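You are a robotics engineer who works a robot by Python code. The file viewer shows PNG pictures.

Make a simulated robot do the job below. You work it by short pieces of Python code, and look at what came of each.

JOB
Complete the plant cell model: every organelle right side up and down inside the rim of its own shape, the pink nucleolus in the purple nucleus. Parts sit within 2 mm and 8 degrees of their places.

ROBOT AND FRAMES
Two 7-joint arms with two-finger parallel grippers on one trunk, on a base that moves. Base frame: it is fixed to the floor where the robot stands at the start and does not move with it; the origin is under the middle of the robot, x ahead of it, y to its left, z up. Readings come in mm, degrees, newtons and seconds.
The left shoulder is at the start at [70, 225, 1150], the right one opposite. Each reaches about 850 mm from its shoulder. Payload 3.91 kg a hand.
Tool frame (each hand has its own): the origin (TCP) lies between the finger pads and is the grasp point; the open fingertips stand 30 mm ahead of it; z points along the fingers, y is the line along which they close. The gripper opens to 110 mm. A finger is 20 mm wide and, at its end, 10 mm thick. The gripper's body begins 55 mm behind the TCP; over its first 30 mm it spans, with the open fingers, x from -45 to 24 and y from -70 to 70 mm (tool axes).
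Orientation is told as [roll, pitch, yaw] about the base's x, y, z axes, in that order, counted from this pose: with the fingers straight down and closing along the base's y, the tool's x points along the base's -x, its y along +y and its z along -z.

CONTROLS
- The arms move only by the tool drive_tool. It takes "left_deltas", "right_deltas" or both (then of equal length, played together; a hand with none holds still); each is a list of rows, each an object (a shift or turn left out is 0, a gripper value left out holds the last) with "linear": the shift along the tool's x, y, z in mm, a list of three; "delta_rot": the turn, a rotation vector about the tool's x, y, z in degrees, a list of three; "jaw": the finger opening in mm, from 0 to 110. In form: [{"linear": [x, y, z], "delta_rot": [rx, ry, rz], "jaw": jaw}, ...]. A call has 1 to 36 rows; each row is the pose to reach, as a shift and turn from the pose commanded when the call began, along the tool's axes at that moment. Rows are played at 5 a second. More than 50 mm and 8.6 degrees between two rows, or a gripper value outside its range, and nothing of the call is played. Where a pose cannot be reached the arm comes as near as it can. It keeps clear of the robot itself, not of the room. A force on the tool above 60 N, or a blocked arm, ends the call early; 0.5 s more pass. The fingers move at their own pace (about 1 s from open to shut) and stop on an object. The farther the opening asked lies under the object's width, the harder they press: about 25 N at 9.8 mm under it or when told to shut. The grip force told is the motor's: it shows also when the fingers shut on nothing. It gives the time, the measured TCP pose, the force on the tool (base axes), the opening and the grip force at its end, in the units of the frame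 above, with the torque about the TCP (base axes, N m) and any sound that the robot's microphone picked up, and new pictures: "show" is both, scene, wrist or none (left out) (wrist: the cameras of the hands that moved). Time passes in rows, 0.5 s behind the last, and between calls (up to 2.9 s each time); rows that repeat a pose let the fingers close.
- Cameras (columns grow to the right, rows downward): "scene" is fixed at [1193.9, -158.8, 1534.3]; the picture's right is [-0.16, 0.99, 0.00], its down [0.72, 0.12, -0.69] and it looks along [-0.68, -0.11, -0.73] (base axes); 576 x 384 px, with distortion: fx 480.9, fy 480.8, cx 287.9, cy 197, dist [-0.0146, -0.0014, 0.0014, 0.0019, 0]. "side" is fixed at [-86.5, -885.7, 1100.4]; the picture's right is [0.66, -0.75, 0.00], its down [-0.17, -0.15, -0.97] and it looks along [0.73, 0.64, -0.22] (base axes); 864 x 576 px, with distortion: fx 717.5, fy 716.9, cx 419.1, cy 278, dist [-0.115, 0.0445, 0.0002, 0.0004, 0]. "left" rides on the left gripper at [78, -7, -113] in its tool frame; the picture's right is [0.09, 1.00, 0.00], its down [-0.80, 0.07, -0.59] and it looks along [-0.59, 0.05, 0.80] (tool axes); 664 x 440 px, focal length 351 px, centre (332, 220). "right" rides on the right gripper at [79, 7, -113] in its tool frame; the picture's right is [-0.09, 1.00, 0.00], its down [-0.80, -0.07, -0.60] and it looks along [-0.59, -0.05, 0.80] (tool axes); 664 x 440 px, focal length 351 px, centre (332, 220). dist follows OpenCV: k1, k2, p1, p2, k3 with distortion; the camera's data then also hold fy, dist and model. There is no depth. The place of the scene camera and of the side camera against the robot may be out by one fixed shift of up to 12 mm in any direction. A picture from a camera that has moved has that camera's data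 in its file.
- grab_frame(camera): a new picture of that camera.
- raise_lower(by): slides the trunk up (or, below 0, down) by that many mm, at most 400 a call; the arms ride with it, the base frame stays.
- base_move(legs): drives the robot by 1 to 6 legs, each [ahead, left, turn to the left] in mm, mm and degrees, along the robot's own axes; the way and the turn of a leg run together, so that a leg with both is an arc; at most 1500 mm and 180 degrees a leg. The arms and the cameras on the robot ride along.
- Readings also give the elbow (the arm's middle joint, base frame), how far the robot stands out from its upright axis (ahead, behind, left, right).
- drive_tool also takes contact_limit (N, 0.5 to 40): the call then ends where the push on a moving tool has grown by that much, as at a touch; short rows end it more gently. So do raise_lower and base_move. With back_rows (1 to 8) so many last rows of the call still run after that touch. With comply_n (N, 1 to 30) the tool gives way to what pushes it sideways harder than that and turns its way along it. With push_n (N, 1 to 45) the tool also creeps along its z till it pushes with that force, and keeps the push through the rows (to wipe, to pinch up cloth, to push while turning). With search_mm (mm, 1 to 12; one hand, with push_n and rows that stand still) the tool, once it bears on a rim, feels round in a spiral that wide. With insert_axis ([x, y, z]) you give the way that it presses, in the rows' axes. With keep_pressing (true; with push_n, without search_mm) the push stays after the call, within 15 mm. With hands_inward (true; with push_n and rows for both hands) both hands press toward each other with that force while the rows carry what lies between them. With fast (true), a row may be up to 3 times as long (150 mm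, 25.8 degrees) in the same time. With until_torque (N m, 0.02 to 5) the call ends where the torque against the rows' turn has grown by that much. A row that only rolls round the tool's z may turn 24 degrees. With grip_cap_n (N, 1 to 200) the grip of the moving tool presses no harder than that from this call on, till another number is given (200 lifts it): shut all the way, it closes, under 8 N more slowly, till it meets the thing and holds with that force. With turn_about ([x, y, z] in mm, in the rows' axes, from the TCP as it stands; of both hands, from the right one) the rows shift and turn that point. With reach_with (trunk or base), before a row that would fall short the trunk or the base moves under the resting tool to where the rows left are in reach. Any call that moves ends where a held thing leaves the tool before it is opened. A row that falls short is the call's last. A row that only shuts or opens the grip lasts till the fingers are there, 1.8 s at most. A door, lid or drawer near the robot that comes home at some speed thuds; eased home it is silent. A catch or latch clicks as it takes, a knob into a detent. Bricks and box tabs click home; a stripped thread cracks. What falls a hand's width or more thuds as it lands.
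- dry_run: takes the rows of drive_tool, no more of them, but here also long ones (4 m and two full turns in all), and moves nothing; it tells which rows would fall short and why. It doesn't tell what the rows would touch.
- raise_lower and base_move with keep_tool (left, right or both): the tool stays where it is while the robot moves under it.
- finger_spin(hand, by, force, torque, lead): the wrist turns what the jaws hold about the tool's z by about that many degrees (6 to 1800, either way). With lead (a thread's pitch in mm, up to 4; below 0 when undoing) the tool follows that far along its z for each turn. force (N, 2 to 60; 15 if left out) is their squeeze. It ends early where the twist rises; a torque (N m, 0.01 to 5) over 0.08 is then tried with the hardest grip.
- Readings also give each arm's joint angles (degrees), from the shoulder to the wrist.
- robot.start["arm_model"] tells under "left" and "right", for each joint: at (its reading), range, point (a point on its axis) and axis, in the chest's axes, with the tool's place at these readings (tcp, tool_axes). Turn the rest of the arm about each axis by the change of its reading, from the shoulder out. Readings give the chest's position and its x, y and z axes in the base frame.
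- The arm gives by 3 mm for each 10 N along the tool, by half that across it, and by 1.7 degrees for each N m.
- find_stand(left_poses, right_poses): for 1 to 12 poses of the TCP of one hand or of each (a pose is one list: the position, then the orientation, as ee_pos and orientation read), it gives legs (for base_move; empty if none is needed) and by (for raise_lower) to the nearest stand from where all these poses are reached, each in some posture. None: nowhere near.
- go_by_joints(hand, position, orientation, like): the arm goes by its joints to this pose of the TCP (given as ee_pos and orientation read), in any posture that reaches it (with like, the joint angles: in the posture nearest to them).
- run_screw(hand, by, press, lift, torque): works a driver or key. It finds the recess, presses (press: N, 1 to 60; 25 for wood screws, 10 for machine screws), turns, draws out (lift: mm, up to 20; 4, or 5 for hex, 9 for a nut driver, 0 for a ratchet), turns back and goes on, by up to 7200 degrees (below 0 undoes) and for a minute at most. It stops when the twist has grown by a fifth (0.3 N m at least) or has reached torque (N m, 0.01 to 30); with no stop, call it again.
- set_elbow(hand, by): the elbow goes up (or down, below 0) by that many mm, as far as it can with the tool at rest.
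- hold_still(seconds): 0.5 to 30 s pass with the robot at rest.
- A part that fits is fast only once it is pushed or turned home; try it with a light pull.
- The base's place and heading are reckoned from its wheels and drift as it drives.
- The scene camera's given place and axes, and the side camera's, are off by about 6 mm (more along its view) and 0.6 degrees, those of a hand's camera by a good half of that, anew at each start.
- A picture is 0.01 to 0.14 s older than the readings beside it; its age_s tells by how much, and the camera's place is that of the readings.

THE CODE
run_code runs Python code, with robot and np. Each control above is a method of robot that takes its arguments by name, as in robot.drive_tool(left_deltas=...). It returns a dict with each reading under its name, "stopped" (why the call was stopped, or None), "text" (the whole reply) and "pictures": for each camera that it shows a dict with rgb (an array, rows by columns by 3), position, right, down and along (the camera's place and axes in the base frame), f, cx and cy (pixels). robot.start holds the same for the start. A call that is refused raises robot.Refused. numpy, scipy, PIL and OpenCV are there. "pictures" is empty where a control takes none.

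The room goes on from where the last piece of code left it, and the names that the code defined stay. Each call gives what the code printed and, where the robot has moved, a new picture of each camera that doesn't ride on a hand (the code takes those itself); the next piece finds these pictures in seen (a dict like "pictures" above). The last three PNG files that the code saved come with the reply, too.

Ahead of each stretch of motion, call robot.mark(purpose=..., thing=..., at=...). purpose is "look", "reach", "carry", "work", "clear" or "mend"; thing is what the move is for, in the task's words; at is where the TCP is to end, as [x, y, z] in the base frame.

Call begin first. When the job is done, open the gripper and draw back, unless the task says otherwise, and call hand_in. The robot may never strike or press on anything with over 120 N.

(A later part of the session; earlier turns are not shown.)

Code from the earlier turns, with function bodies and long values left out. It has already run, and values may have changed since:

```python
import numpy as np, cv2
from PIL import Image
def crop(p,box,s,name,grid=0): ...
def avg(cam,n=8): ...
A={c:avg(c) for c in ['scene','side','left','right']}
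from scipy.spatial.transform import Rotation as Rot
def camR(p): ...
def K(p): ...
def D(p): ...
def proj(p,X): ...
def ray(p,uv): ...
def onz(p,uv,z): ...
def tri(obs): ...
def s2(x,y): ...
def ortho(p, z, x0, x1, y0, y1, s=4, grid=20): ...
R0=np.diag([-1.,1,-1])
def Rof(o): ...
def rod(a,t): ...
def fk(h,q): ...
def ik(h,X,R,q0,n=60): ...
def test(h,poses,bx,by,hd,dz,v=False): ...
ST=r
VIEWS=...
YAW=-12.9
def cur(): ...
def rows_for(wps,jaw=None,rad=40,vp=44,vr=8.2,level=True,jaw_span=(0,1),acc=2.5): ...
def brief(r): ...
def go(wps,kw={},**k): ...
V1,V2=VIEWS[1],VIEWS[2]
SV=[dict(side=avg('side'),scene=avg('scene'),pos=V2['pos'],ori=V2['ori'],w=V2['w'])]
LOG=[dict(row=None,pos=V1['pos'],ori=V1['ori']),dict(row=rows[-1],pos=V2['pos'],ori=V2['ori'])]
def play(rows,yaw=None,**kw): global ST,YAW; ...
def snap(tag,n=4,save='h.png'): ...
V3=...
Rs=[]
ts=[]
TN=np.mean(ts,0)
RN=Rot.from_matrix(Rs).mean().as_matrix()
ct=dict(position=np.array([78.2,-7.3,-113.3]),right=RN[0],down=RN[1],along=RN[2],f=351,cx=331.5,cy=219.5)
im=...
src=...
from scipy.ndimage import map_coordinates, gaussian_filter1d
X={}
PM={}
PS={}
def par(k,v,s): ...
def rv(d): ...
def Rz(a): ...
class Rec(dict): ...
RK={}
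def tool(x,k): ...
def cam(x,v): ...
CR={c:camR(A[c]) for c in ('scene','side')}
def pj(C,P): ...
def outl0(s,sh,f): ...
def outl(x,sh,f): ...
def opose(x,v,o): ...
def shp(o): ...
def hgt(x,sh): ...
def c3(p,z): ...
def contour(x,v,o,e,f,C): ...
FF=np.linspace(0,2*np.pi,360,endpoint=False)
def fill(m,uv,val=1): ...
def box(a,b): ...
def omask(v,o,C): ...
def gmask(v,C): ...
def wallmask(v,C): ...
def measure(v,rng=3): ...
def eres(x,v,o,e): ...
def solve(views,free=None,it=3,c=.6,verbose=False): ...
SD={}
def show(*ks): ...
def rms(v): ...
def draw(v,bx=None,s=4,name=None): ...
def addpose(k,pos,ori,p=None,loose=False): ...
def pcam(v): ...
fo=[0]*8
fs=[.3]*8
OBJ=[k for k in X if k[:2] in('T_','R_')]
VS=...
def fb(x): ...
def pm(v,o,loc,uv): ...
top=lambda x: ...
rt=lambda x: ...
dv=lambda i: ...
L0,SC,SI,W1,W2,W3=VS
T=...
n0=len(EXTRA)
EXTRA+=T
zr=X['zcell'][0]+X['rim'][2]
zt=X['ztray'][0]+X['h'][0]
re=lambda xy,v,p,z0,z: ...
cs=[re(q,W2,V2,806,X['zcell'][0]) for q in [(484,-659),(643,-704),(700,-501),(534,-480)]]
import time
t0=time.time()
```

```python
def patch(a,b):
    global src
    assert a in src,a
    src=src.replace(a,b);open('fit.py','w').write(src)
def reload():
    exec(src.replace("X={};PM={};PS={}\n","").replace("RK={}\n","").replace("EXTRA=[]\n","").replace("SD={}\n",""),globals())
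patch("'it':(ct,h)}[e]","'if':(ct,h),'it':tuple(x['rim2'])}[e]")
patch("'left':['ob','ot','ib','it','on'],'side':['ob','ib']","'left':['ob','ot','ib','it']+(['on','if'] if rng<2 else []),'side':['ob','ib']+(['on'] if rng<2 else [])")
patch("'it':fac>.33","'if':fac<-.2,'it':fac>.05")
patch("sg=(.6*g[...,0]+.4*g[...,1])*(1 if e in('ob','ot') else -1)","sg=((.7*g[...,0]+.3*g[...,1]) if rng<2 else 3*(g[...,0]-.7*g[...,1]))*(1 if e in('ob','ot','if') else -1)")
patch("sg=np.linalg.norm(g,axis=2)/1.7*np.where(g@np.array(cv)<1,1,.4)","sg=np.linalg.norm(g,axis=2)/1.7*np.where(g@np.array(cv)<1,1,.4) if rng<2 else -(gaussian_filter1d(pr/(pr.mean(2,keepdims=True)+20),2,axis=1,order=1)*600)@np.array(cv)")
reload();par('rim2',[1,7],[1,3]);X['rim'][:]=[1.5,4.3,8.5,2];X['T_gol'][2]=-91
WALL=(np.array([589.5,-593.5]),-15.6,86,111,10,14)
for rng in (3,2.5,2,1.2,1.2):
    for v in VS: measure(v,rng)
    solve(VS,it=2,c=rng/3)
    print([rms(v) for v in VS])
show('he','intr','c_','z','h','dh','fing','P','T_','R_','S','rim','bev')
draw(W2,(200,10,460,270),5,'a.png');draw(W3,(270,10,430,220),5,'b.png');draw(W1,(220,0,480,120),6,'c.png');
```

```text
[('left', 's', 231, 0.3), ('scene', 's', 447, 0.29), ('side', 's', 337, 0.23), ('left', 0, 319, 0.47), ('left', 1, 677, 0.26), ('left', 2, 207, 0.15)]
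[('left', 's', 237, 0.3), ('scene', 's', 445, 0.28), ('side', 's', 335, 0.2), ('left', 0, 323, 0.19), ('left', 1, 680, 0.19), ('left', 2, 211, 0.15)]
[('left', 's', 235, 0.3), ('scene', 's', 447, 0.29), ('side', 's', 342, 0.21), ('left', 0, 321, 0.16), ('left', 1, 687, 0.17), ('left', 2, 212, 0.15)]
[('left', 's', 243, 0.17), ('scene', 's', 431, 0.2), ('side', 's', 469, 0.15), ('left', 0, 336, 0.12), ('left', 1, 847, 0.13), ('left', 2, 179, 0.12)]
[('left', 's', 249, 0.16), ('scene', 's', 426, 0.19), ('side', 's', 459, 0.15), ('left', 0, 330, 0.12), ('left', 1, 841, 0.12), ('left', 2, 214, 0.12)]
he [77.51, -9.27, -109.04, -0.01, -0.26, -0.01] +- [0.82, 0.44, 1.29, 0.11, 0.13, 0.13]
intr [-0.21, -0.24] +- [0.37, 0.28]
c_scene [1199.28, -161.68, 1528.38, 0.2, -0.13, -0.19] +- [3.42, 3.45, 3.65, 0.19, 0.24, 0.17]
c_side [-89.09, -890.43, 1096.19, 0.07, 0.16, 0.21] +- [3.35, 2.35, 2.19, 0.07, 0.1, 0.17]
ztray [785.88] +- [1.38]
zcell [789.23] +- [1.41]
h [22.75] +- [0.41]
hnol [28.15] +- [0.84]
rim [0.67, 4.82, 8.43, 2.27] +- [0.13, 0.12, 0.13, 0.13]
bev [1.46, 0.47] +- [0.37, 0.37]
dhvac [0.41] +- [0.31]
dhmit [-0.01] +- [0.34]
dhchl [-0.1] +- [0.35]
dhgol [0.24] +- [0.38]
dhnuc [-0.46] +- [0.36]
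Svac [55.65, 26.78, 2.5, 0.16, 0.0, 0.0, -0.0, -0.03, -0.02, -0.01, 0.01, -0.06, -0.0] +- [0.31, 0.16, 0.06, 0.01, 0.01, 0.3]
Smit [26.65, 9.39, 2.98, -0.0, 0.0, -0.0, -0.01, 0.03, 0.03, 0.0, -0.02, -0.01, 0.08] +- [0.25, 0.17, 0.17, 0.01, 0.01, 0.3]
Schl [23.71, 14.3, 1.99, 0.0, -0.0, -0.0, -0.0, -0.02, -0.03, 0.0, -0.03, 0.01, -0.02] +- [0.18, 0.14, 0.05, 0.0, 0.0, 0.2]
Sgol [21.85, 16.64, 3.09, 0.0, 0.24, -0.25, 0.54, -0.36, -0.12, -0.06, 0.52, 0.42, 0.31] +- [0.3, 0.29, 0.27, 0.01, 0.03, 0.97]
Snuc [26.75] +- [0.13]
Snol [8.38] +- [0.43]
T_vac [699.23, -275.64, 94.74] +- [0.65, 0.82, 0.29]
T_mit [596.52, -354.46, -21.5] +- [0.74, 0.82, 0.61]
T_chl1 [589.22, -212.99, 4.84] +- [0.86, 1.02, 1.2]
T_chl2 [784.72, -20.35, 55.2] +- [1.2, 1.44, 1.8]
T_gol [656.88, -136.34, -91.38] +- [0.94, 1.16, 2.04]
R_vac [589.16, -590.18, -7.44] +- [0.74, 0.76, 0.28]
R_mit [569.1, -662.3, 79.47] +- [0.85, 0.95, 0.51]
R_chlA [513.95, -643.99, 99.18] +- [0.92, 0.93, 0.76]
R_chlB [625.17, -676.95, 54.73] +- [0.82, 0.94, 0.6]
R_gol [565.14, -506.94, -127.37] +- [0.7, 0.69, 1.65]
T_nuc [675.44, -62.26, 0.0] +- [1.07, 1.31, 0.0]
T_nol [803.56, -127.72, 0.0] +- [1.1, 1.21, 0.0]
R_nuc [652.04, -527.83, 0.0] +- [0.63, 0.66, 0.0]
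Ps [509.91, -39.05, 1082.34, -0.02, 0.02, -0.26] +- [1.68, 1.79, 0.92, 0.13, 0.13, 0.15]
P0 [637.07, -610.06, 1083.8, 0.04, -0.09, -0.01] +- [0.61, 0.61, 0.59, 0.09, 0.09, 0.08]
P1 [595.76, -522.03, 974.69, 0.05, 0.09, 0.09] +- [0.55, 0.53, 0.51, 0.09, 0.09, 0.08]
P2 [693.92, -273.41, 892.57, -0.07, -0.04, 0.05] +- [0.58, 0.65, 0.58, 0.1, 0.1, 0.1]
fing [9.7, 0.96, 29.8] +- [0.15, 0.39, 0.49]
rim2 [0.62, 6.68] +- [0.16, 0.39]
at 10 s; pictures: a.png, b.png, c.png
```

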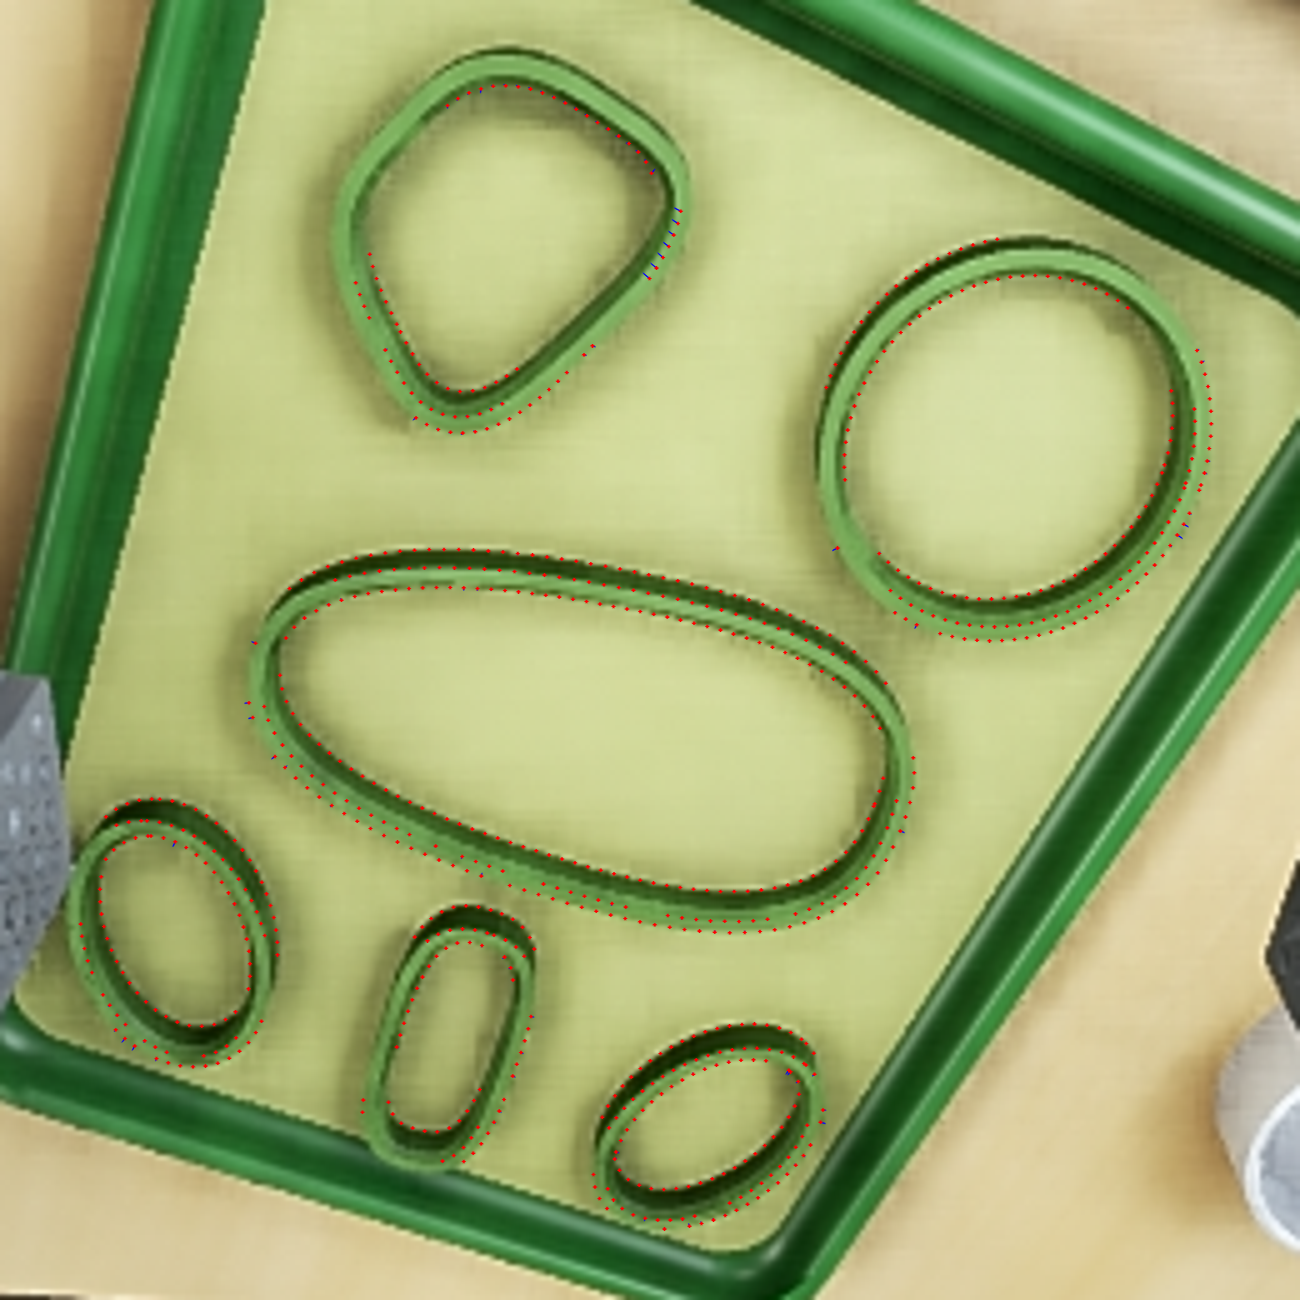

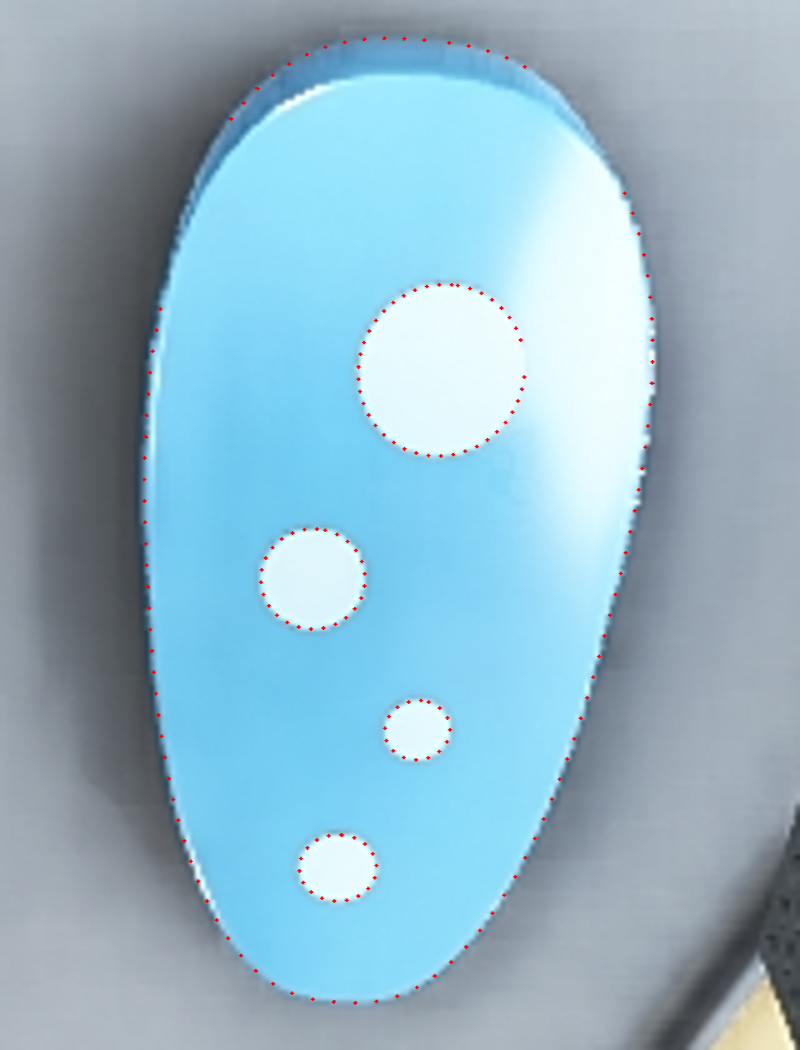

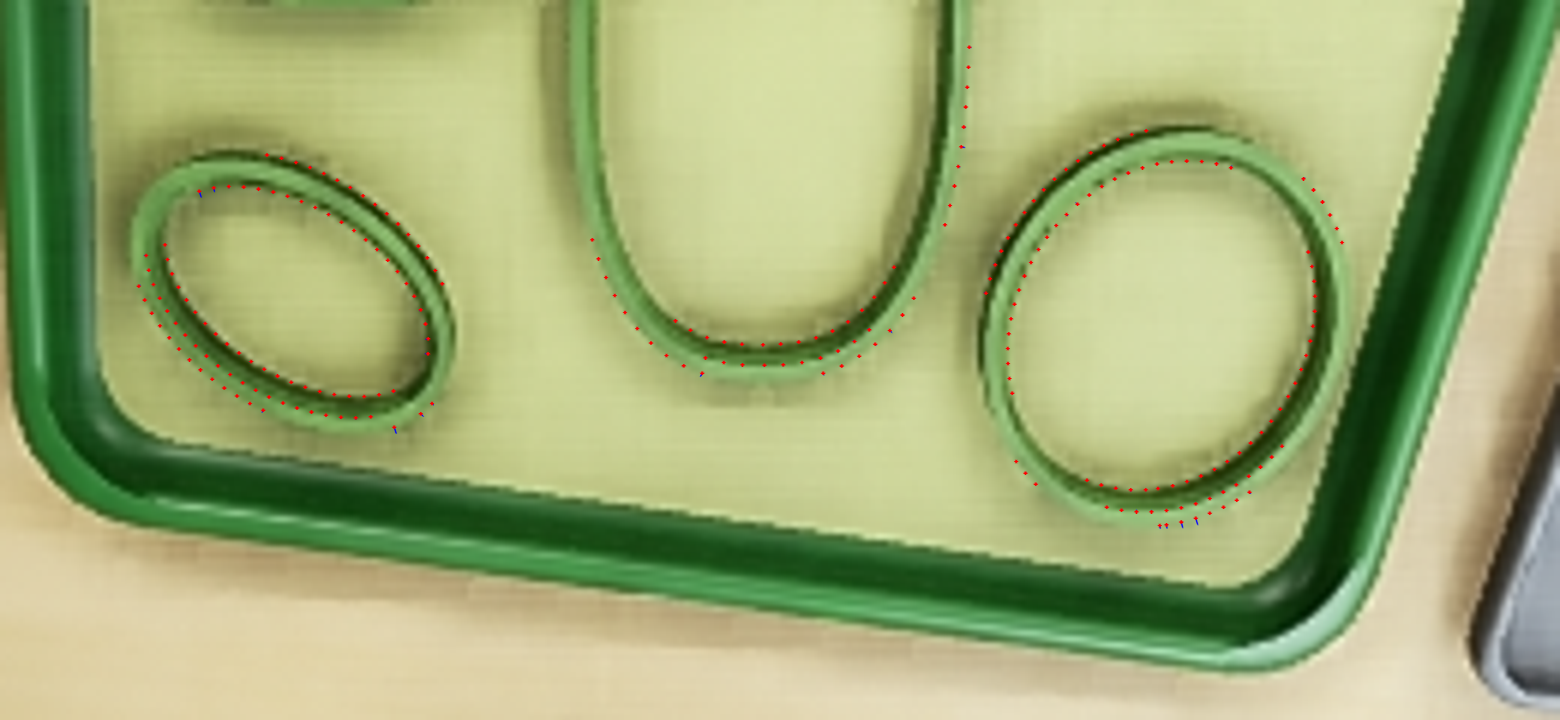

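```python
def cur():
    k=len(LOG)-1
    if 'P%d'%k in X:
        t,R=tool(X,k);o=Rot.from_matrix(R@R0).as_euler('xyz',degrees=True);t=t.copy()
    else: t=np.array(ST['left_ee_pos'],float);o=np.array(ST['left_orientation'],float)
    return t,o,o[2]+360*round((YAW-o[2])/360)
def chain(k):
    row=LOG[k]['row']
    if row is None or 'P%d'%(k-1) not in X: return
    l=np.array(row.get('linear',[0,0,0]));dr=np.array(row.get('delta_rot',[0,0,0]));dR=rv(dr);s=min(.9,.35+np.linalg.norm(l)/300);sr=min(.2,.06+np.linalg.norm(l)/1500)
    def b(x):
        t0,Ra=tool(x,k-1);t1,Rb=tool(x,k);return np.r_[(t0+Ra@l-t1)/s,Rot.from_matrix(Ra@dR@Rb.T).as_rotvec(degrees=True)/sr]
    EXTRA.append(b)
def look(tag,ext=()):
    p=snap(tag);k=p['k'];addpose(k,p['pos'],p['ori'],p);chain(k)
    solve([],free=lambda n:n=='P%d'%k,it=1)
    vs=[dict(cam='left',k=k,rgb=p['rgb'],w=p['w'],objs=list(OBJ),tag=tag,obs={})]+[dict(cam=c,k=k,rgb=SV[-1][c]['rgb'],w=p['w'],objs=list(OBJ),tag=tag,sig=1.,obs={}) for c in ext]
    VS.extend(vs);return vs
def grasp_rows(tgt,jaw):
    rows=rows_for([tgt],vp=25,acc=2);rows.append(dict(rows[-1],jaw=float(jaw)));return rows
q=X['T_vac'];g=q[:2]+Rz(q[2])[:2,0]*11;tgt=[g[0],g[1],X['ztray'][0]+41,q[2]-180];print(tgt)
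robot.mark(purpose='reach',thing='vacuole (blue organelle)',at=[float(t) for t in tgt[:3]])
play(grasp_rows(tgt,44),tgt[3])
G1=look('vac grasp',('side',))
```

```text
[np.float64(698.319801015808), np.float64(-264.6803489133535), np.float64(826.882601797423), np.float64(-85.25981989770646)]
stopped None time_s=11.7 ee_pos=[699.7, -264.1, 824.8] orientation=[0.0, 0.3, -85.1] force=[0.6, 0.0, -0.2] wrist_torque=[-0.02, 0.01, -0.04] width=54.0 gripper_force=24.8 joint angles=[107.8, 51.9, -126.5, 95.2, -66.9, 8.7, 59.4] chest position=[152.8, -462.2, 1149.9]
  > left joints allow a turn about the tool's z of: [230.0, -120.0]
at 12 s; pictures: scene, side, h.png
```

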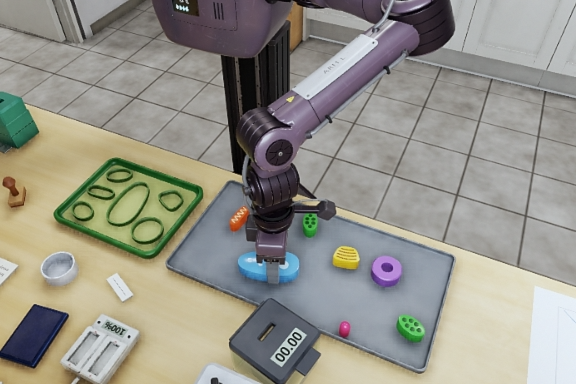

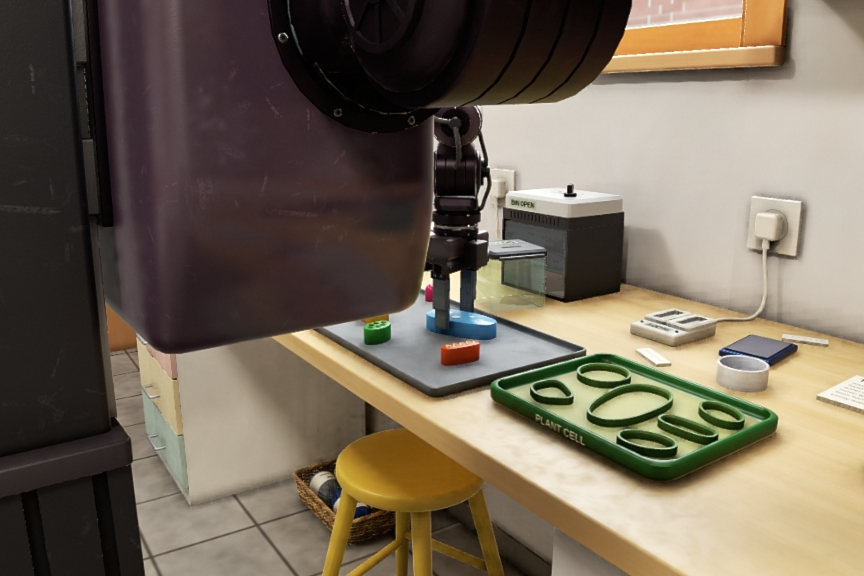

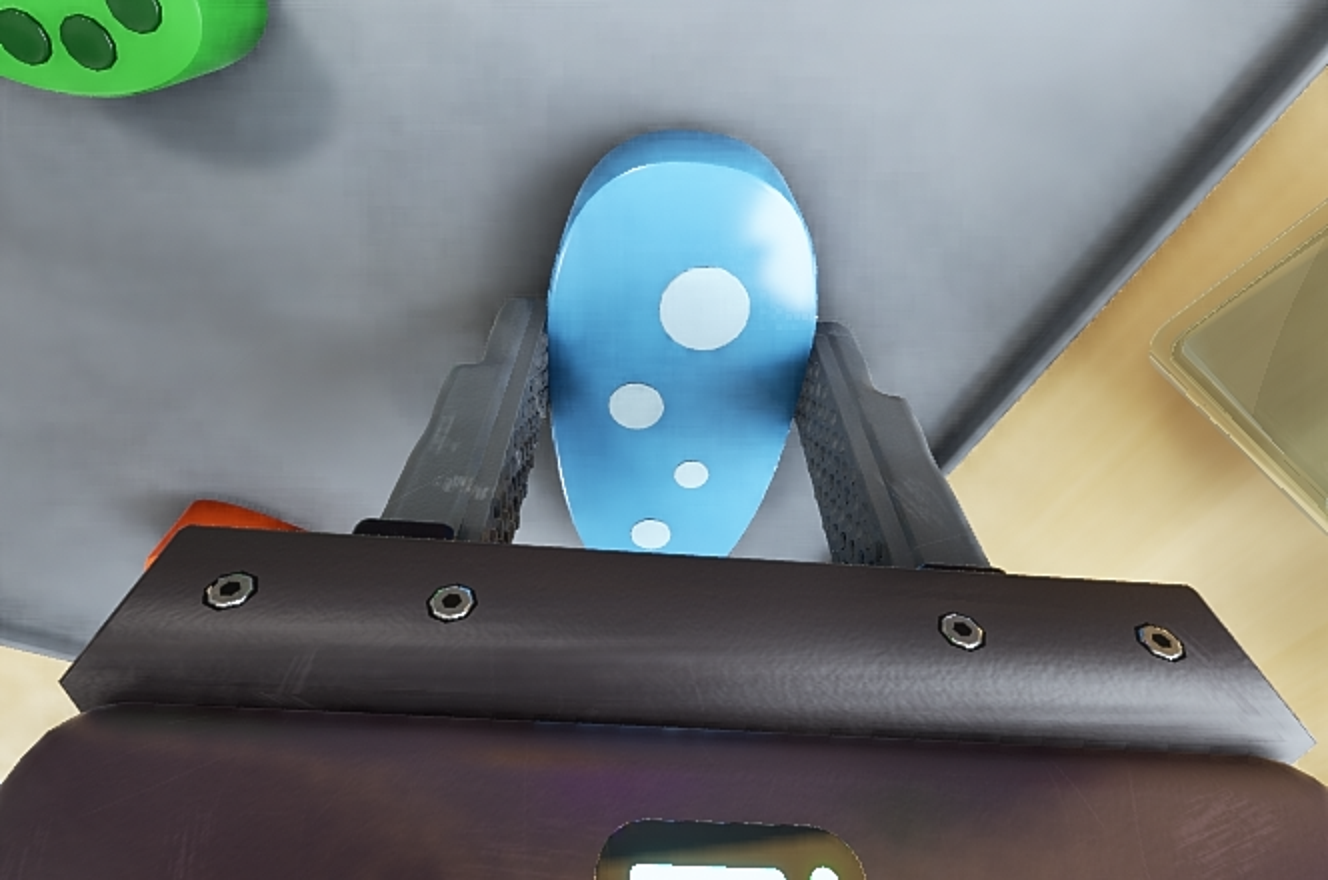

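```python
chain(1);chain(2)
def swap(a,b,vs=()):
    OBJ[OBJ.index(a)]=b
    for v in vs: v['objs'][v['objs'].index(a)]=b
def refit(vs,loc,rngs=(6,4,2.5,1.5),glob=True):
    ks={'P%s'%v['k'] for v in vs}|set(loc)
    for rng in rngs:
        for v in vs: measure(v,rng if v['cam']=='left' else min(rng,2.5))
        solve(vs,free=lambda n:n in ks,it=2,c=rng/3)
    if glob:
        for _ in range(2):
            solve(VS,it=1,c=.5)
            for v in vs: measure(v,1.3)
        solve(VS,it=1,c=.4)
    print([rms(v) for v in vs])
def took(n,vs):
    k=vs[0]['k'];t,R=tool(X,k);to,Ro=opose(X,vs[0],'T_'+n);M=R0@R.T@Ro;rnd=n in('nuc','nol')
    par('H_'+n,np.r_[R.T@(to-t),0,0,np.degrees(np.arctan2(M[1,0],M[0,0]))],[5,5,5,2,2,1e-5 if rnd else 5]);X['H_'+n][1]=0;swap('T_'+n,'H_'+n,vs)
    def b(x):
        a,Ra=opose(x,vs[0],'H_'+n);c,_=opose(x,vs[0],'T_'+n);return np.r_[R.T@(a-c)/[.5,1.2,.2],np.degrees(Ra[:2,2])/.2]
    EXTRA.append(b);refit(vs,['H_'+n]);show('H_'+n,'P%d'%k,'z','he','T_'+n)
def around(v,o,r):
    t,_=opose(X,v,o);u=pj(cam(X,v),(t+[0,0,10])[None])[0].astype(int);return (u[0]-r,u[1]-r,u[0]+r,u[1]+r)
def pics(vs,o,name='a.png'):
    ims=[draw(v,around(v,o,120 if v['cam']=='left' else 60),4 if v['cam']=='left' else 8) for v in vs[:2]];Image.fromarray(np.hstack(ims)).save(name)
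def place_pose(h,rim,ynear,z=None,yaw=None):
    q=X[h];r=X[rim]
    if yaw is None:
        yaw=r[2]-q[5];per=180 if shp(h) in('chl','mit') else 360;yaw+=per*round((ynear-yaw)/per)
    t=np.r_[r[:2],X['zcell'][0] if z is None else z]-Rof([0,0,yaw])@q[:3];return np.r_[t,yaw]
took('vac',G1);pics(G1,'H_vac')
pp=place_pose('H_vac','R_vac',-187);print(pp)
def carry_rows(pp,hov=13,zc=872):
    p0,o,y0=cur()
    return rows_for([[p0[0],p0[1],zc,y0],[pp[0],pp[1],zc,pp[3]],[pp[0],pp[1],pp[2]+hov,pp[3]]],rad=30)
rows=carry_rows(pp,zc=876);print(len(rows),robot.dry_run(left_deltas=rows)['text'])
```

```text
[('left', 3, 215, 0.14), ('side', 3, 371, 0.12)]
he [77.4, -9.54, -109.15, -0.1, -0.19, -0.03] +- [0.7, 0.4, 1.12, 0.1, 0.1, 0.11]
ztray [785.14] +- [1.12]
zcell [788.64] +- [1.15]
T_vac [699.76, -275.32, 94.85] +- [0.5, 0.65, 0.27]
P3 [698.75, -263.9, 825.86, -0.11, -0.05, -0.08] +- [0.49, 0.49, 0.47, 0.08, 0.08, 0.08]
H_vac [-11.5, 0.0, 40.68, -0.07, -0.21, 180.11] +- [0.55, 0.18, 1.05, 0.19, 0.17, 0.27]
[ 600.73379509 -591.91910967  829.31890098 -187.65074722]
17 every row is in reach
at 12 s; pictures: scene, side, a.png
```

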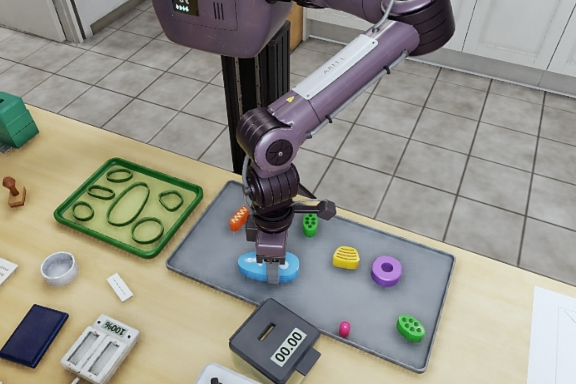

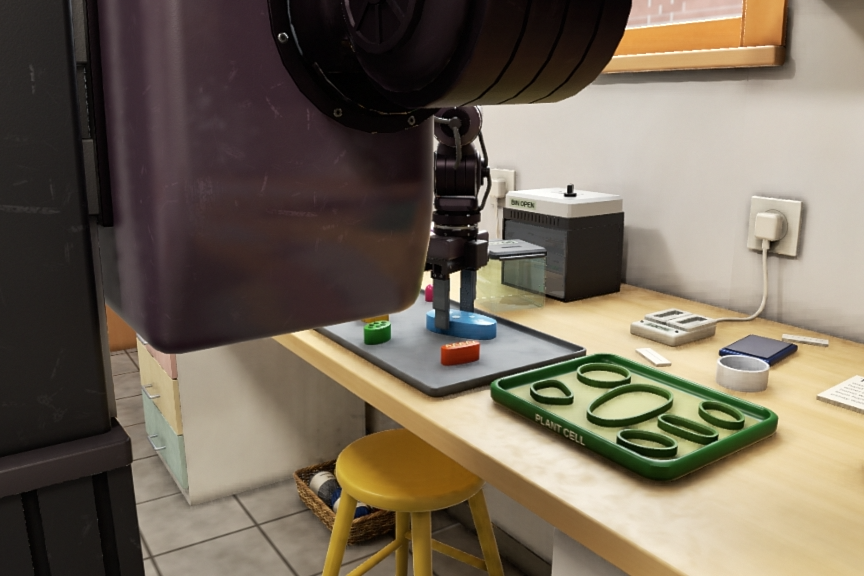

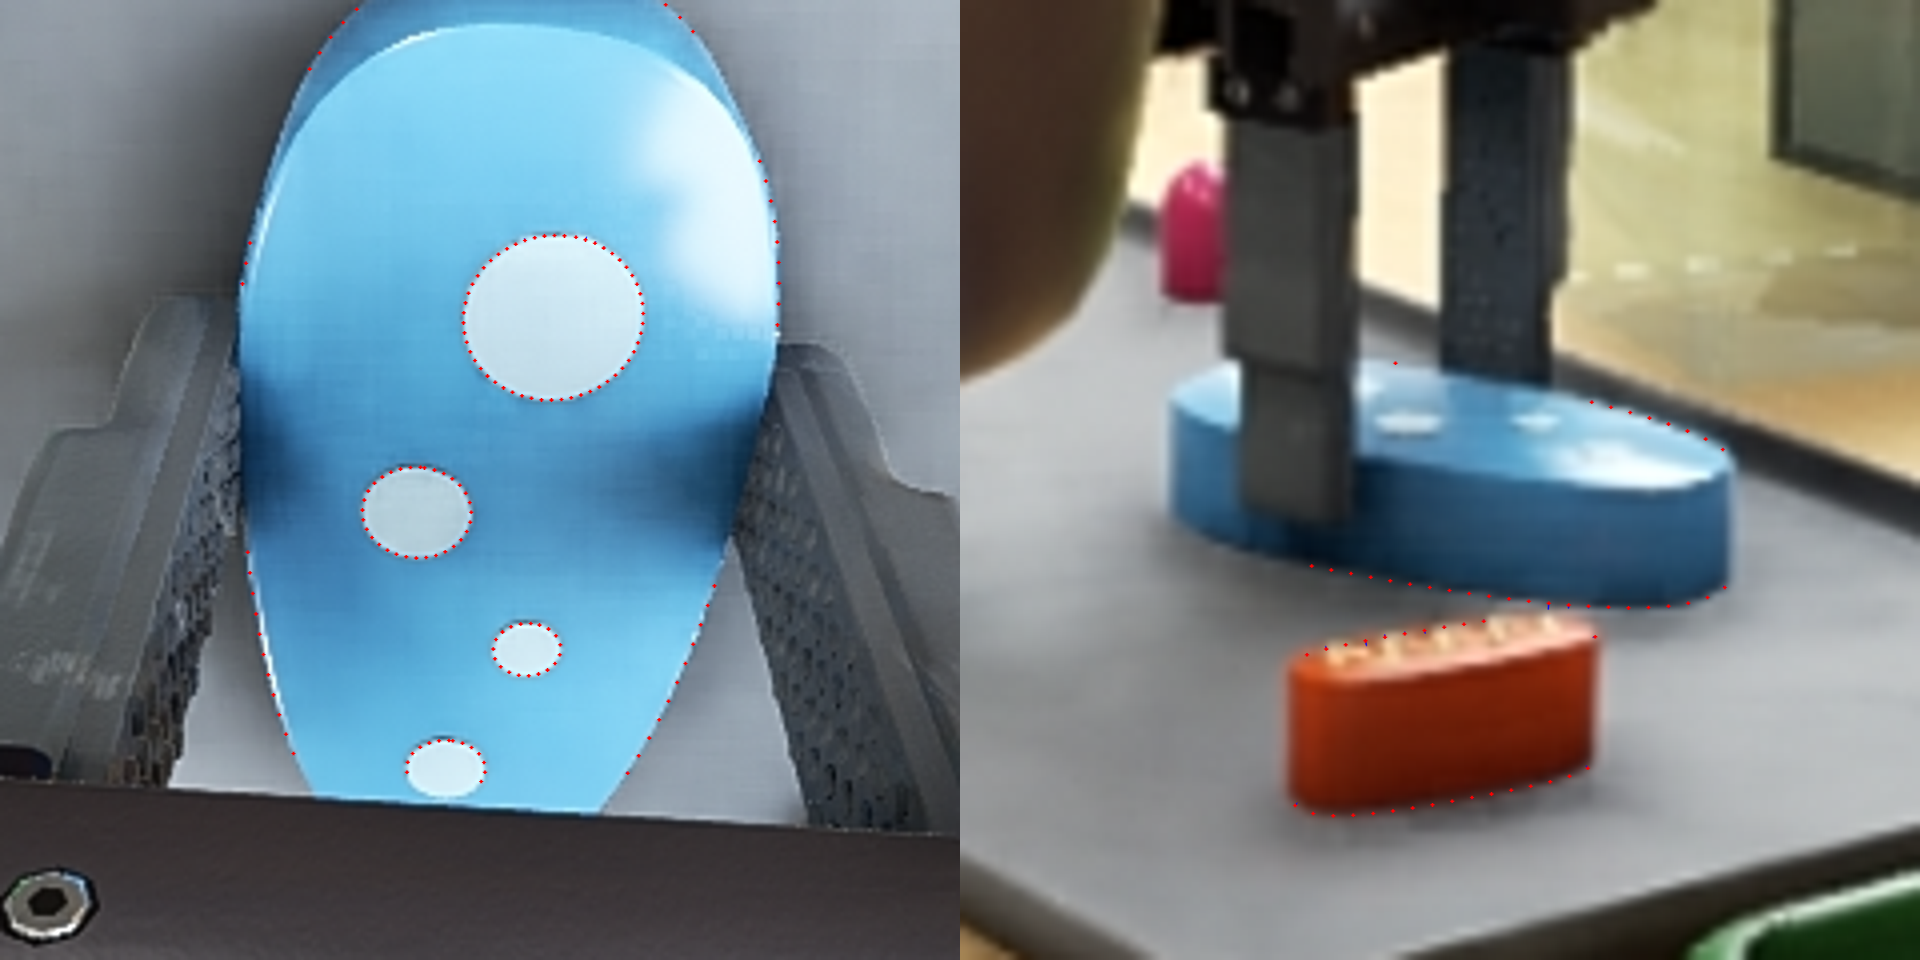

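```python
def hover(n,rim,vs,z=None):
    h='H_'+n;h2=h+'~';par(h2,X[h],[5,5,5,5,5,1e-5 if n in('nuc','nol') else 5]);swap(h,h2,vs)
    ks={'P%s'%vs[0]['k'],h2};EXTRA.append(lambda x:(x[h2]-x[h])/[.3,.15,.2,.15,1,.3])
    refit(vs,[h2]);show(h,'P%d'%vs[0]['k'],'z','he','rim',rim)
    t,R=opose(X,vs[0],h2);print('part',t.round(2),Rot.from_matrix(R).as_euler('xyz',degrees=True).round(2),'off',(t-np.r_[X[rim][:2],X['zcell']]).round(2));pics(vs,h2)
robot.mark(purpose='carry',thing='vacuole (blue organelle)',at=[float(t) for t in pp[:3]])
play(rows,pp[3])
Hv=look('vac hover',('side','scene'));hover('vac','R_vac',Hv)
```

```text
stopped None time_s=15.6 ee_pos=[600.2, -593.6, 842.1] orientation=[-0.1, 0.3, 172.1] force=[0.1, 0.4, -1.8] wrist_torque=[0.02, -0.03, 0.02] width=54.0 gripper_force=25.4 joint angles=[107.6, 1.1, -120.8, 87.1, -60.4, 18.6, 1.1] chest position=[152.8, -463.1, 1149.2]
  > left joints allow a turn about the tool's z of: [190.0, -180.0]
[('left', 4, 855, 0.14), ('side', 4, 296, 0.16), ('scene', 4, 278, 0.17)]
he [77.67, -9.55, -109.37, -0.11, -0.24, -0.02] +- [0.52, 0.3, 0.9, 0.06, 0.07, 0.1]
ztray [785.77] +- [0.87]
zcell [789.18] +- [0.86]
rim [0.66, 4.8, 8.53, 2.24] +- [0.09, 0.08, 0.07, 0.08]
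R_vac [589.24, -590.22, -7.58] +- [0.47, 0.44, 0.26]
rim2 [0.73, 6.88] +- [0.1, 0.19]
H_vac [-11.24, 0.01, 40.15, 0.0, -0.24, 180.12] +- [0.39, 0.16, 0.81, 0.18, 0.16, 0.26]
P4 [600.2, -593.28, 842.22, -0.03, 0.16, 0.07] +- [0.5, 0.44, 0.4, 0.07, 0.08, 0.06]
H_vac~ [-11.21, -0.08, 40.16, 0.1, -0.3, 180.15] +- [0.39, 0.16, 0.81, 0.21, 0.19, 0.26]
part [ 589.21 -591.65  802.03] [-0.05  0.15 -7.69] off [-0.03 -1.43 12.85]
at 16 s; pictures: scene, side, h.png, a.png
```

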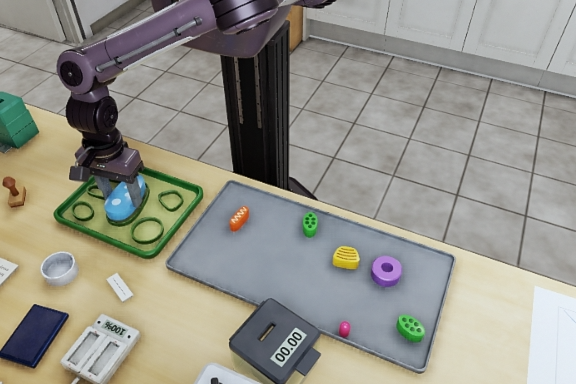

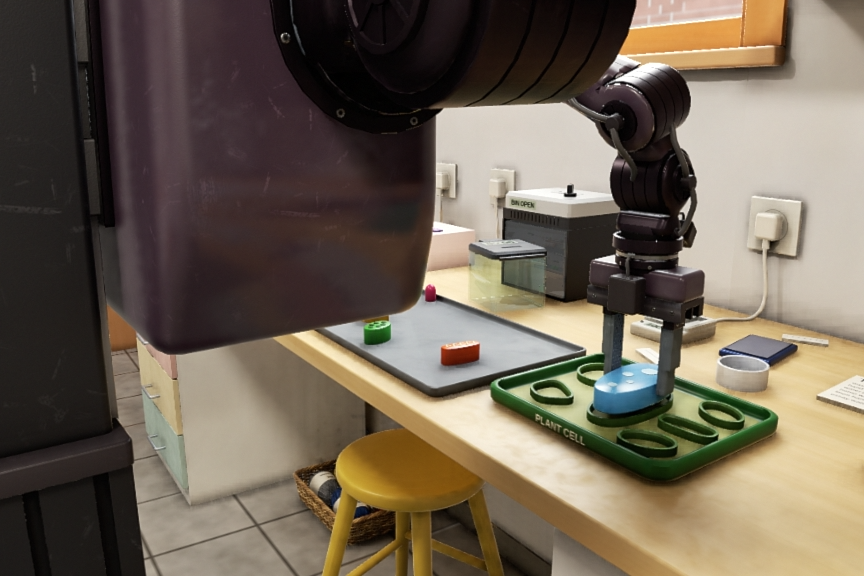

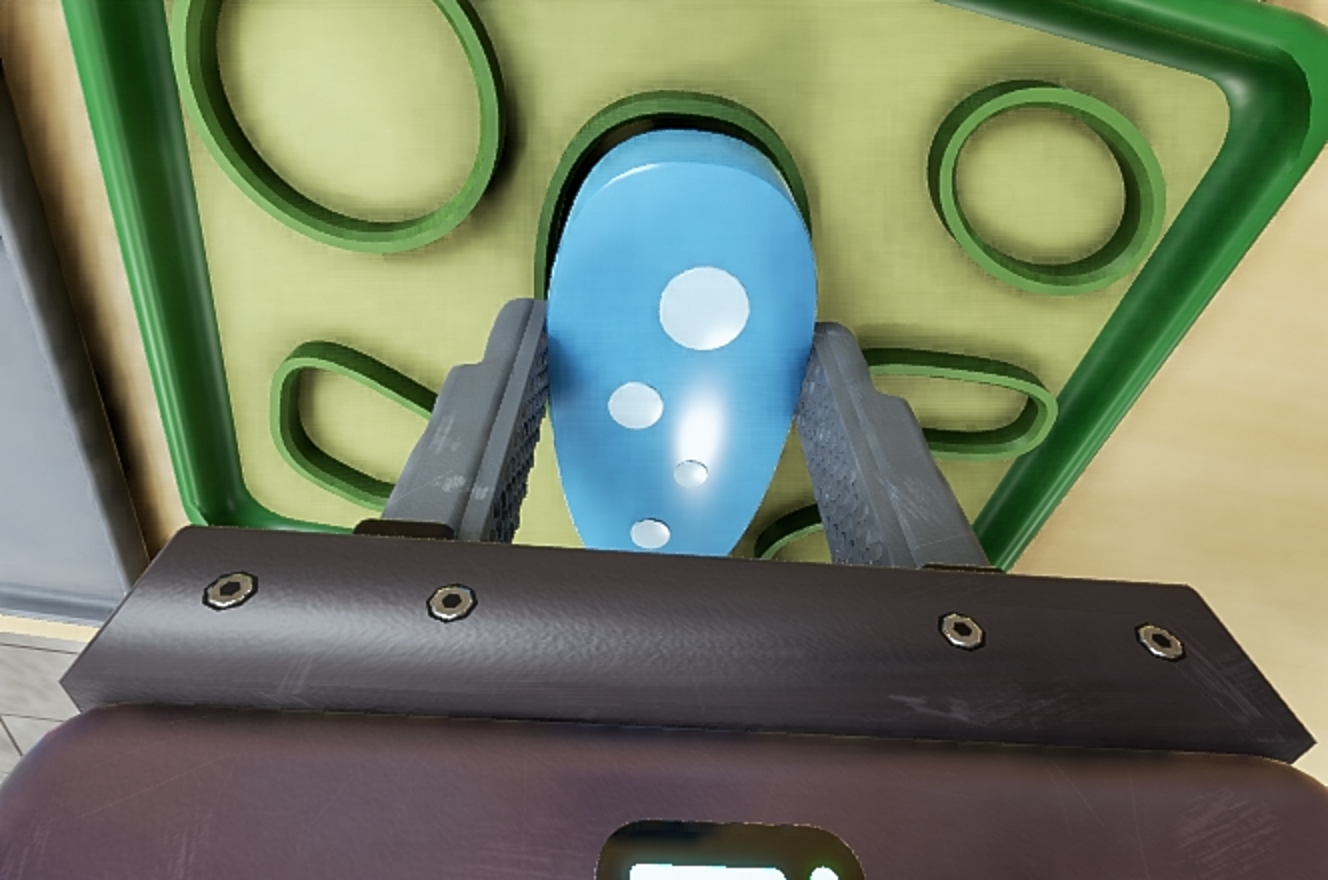

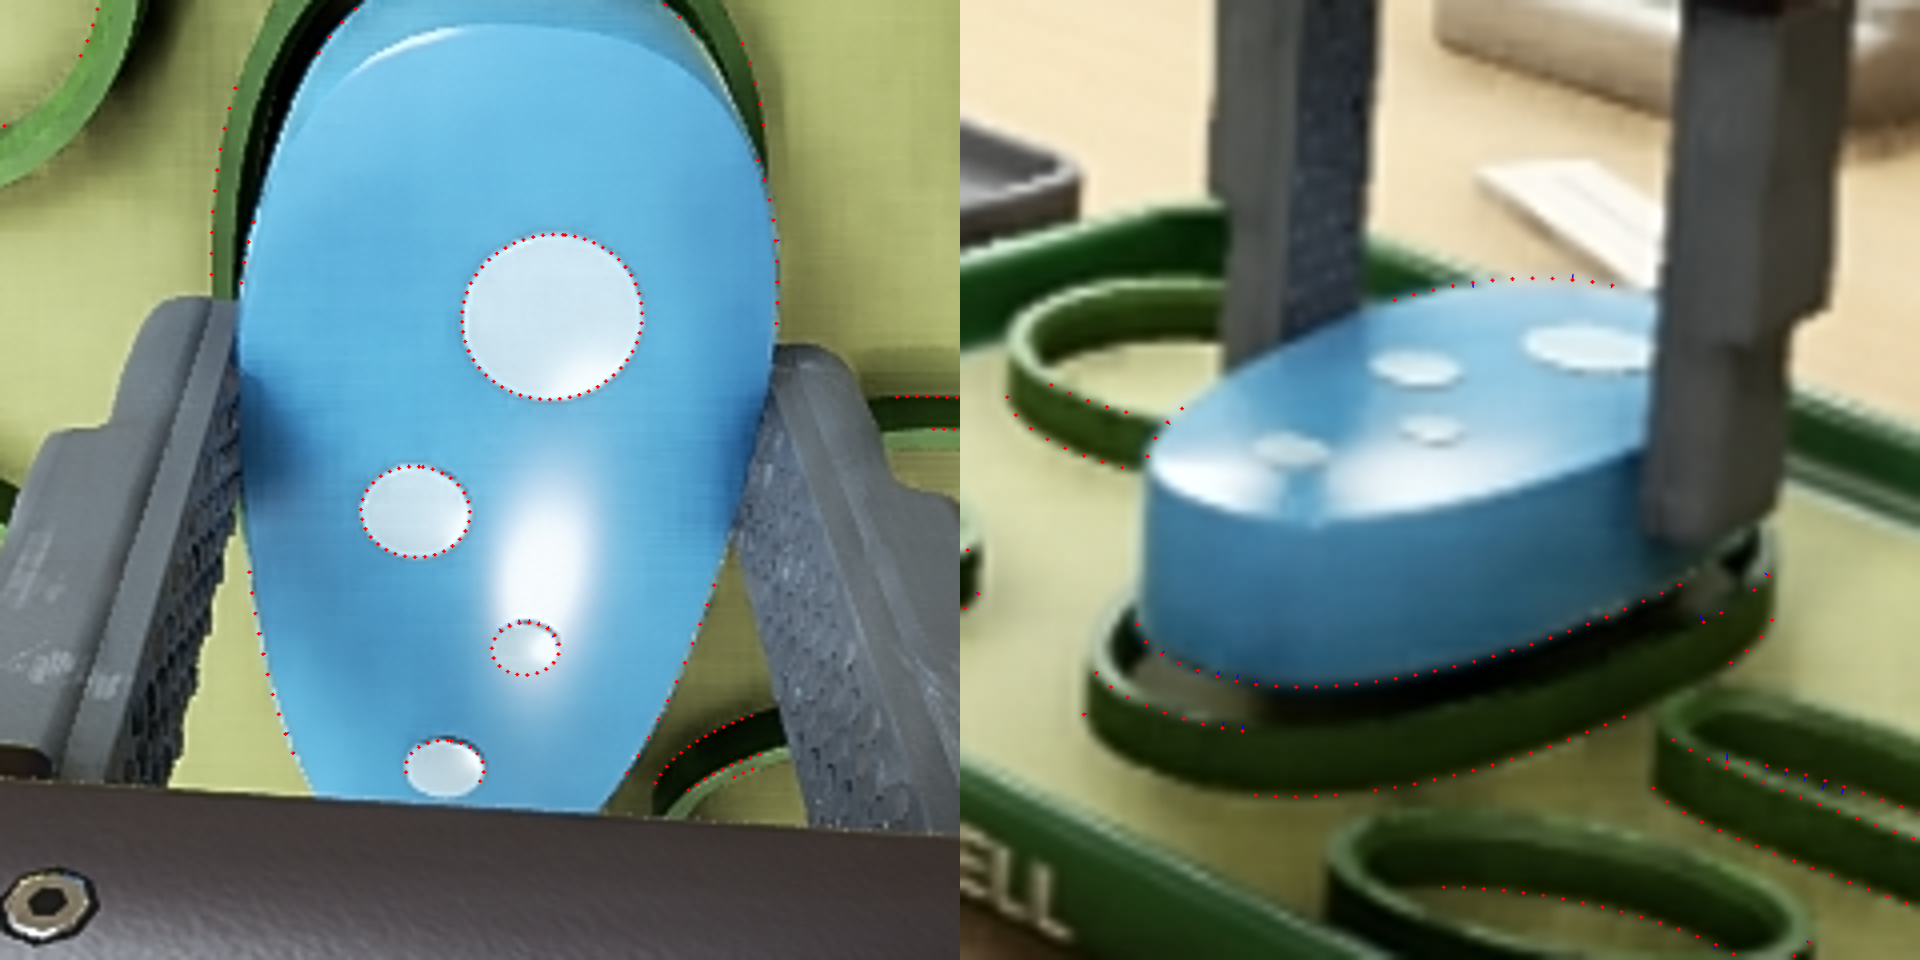

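```python
def insert_rows(n,rim,extra=.5,z=None):
    p0,o,y0=cur();Rc=Rof(o);pp=place_pose('H_'+n+'~',rim,y0,z=z,yaw=y0 if n in('nuc','nol') else None);d=p0[2]-pp[2]+extra
    dr=[float(x) for x in Rot.from_matrix(Rc.T@Rof([0,0,pp[3]])).as_rotvec(degrees=True)];print('target',pp.round(2),'down',d)
    zs=np.r_[np.linspace(1.5,d-1.5,int(np.ceil((d-3)/3.8))+1),d]
    return [dict(linear=[float(x) for x in Rc.T@[pp[0]-p0[0],pp[1]-p0[1],-s]],delta_rot=dr) for s in zs]
play(insert_rows('vac','R_vac'),contact_limit=6)
def seated(n,rim):
    vs=look(n+' in',('side',));h='H_'+n+'~';h2=h+'~';par(h2,X[h],[5,5,5,5,5,1e-5 if n in('nuc','nol') else 5]);swap(h,h2,vs)
    EXTRA.append(lambda x:(x[h2]-x[h])/[.7,.3,.7,.3,1.5,.7]);refit(vs,[h2],glob=False);show(h,'P%d'%vs[0]['k'])
    t,R=opose(X,vs[0],h2);print('part',t.round(2),Rot.from_matrix(R).as_euler('xyz',degrees=True).round(2),'off',(t-np.r_[X[rim][:2],X['zcell']]).round(2));pics(vs,h2);return vs
Iv=seated('vac','R_vac')
```

```text
target [ 600.34 -591.81  829.34 -187.72] down 13.378612804357545
stopped None time_s=16.9 ee_pos=[600.9, -592.0, 829.0] orientation=[-0.1, 0.1, 172.4] force=[0.7, -2.9, -0.6] wrist_torque=[-0.01, 0.02, 0.06] width=54.0 gripper_force=24.8 joint angles=[106.1, 1.4, -121.5, 86.8, -59.5, 17.4, 1.1] chest position=[152.9, -463.6, 1149.2]
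  > left joints allow a turn about the tool's z of: [190.0, -180.0]
[('left', 5, 848, 0.16), ('side', 5, 238, 0.15)]
H_vac~ [-11.21, -0.08, 40.16, 0.1, -0.3, 180.15] +- [0.39, 0.16, 0.81, 0.21, 0.19, 0.26]
P5 [600.3, -591.15, 829.56, -0.14, 0.07, 0.02] +- [0.03, 0.04, 0.03, 0.02, 0.04, 0.02]
H_vac~~ [-11.07, -0.06, 40.07, 0.14, -0.14, 180.17] +- [0.11, 0.08, 0.14, 0.22, 0.17, 0.1]
part [ 589.36 -589.67  789.49] [-0.19  0.09 -7.42] off [0.12 0.55 0.3 ]
at 17 s; pictures: scene, side, h.png, a.png
```

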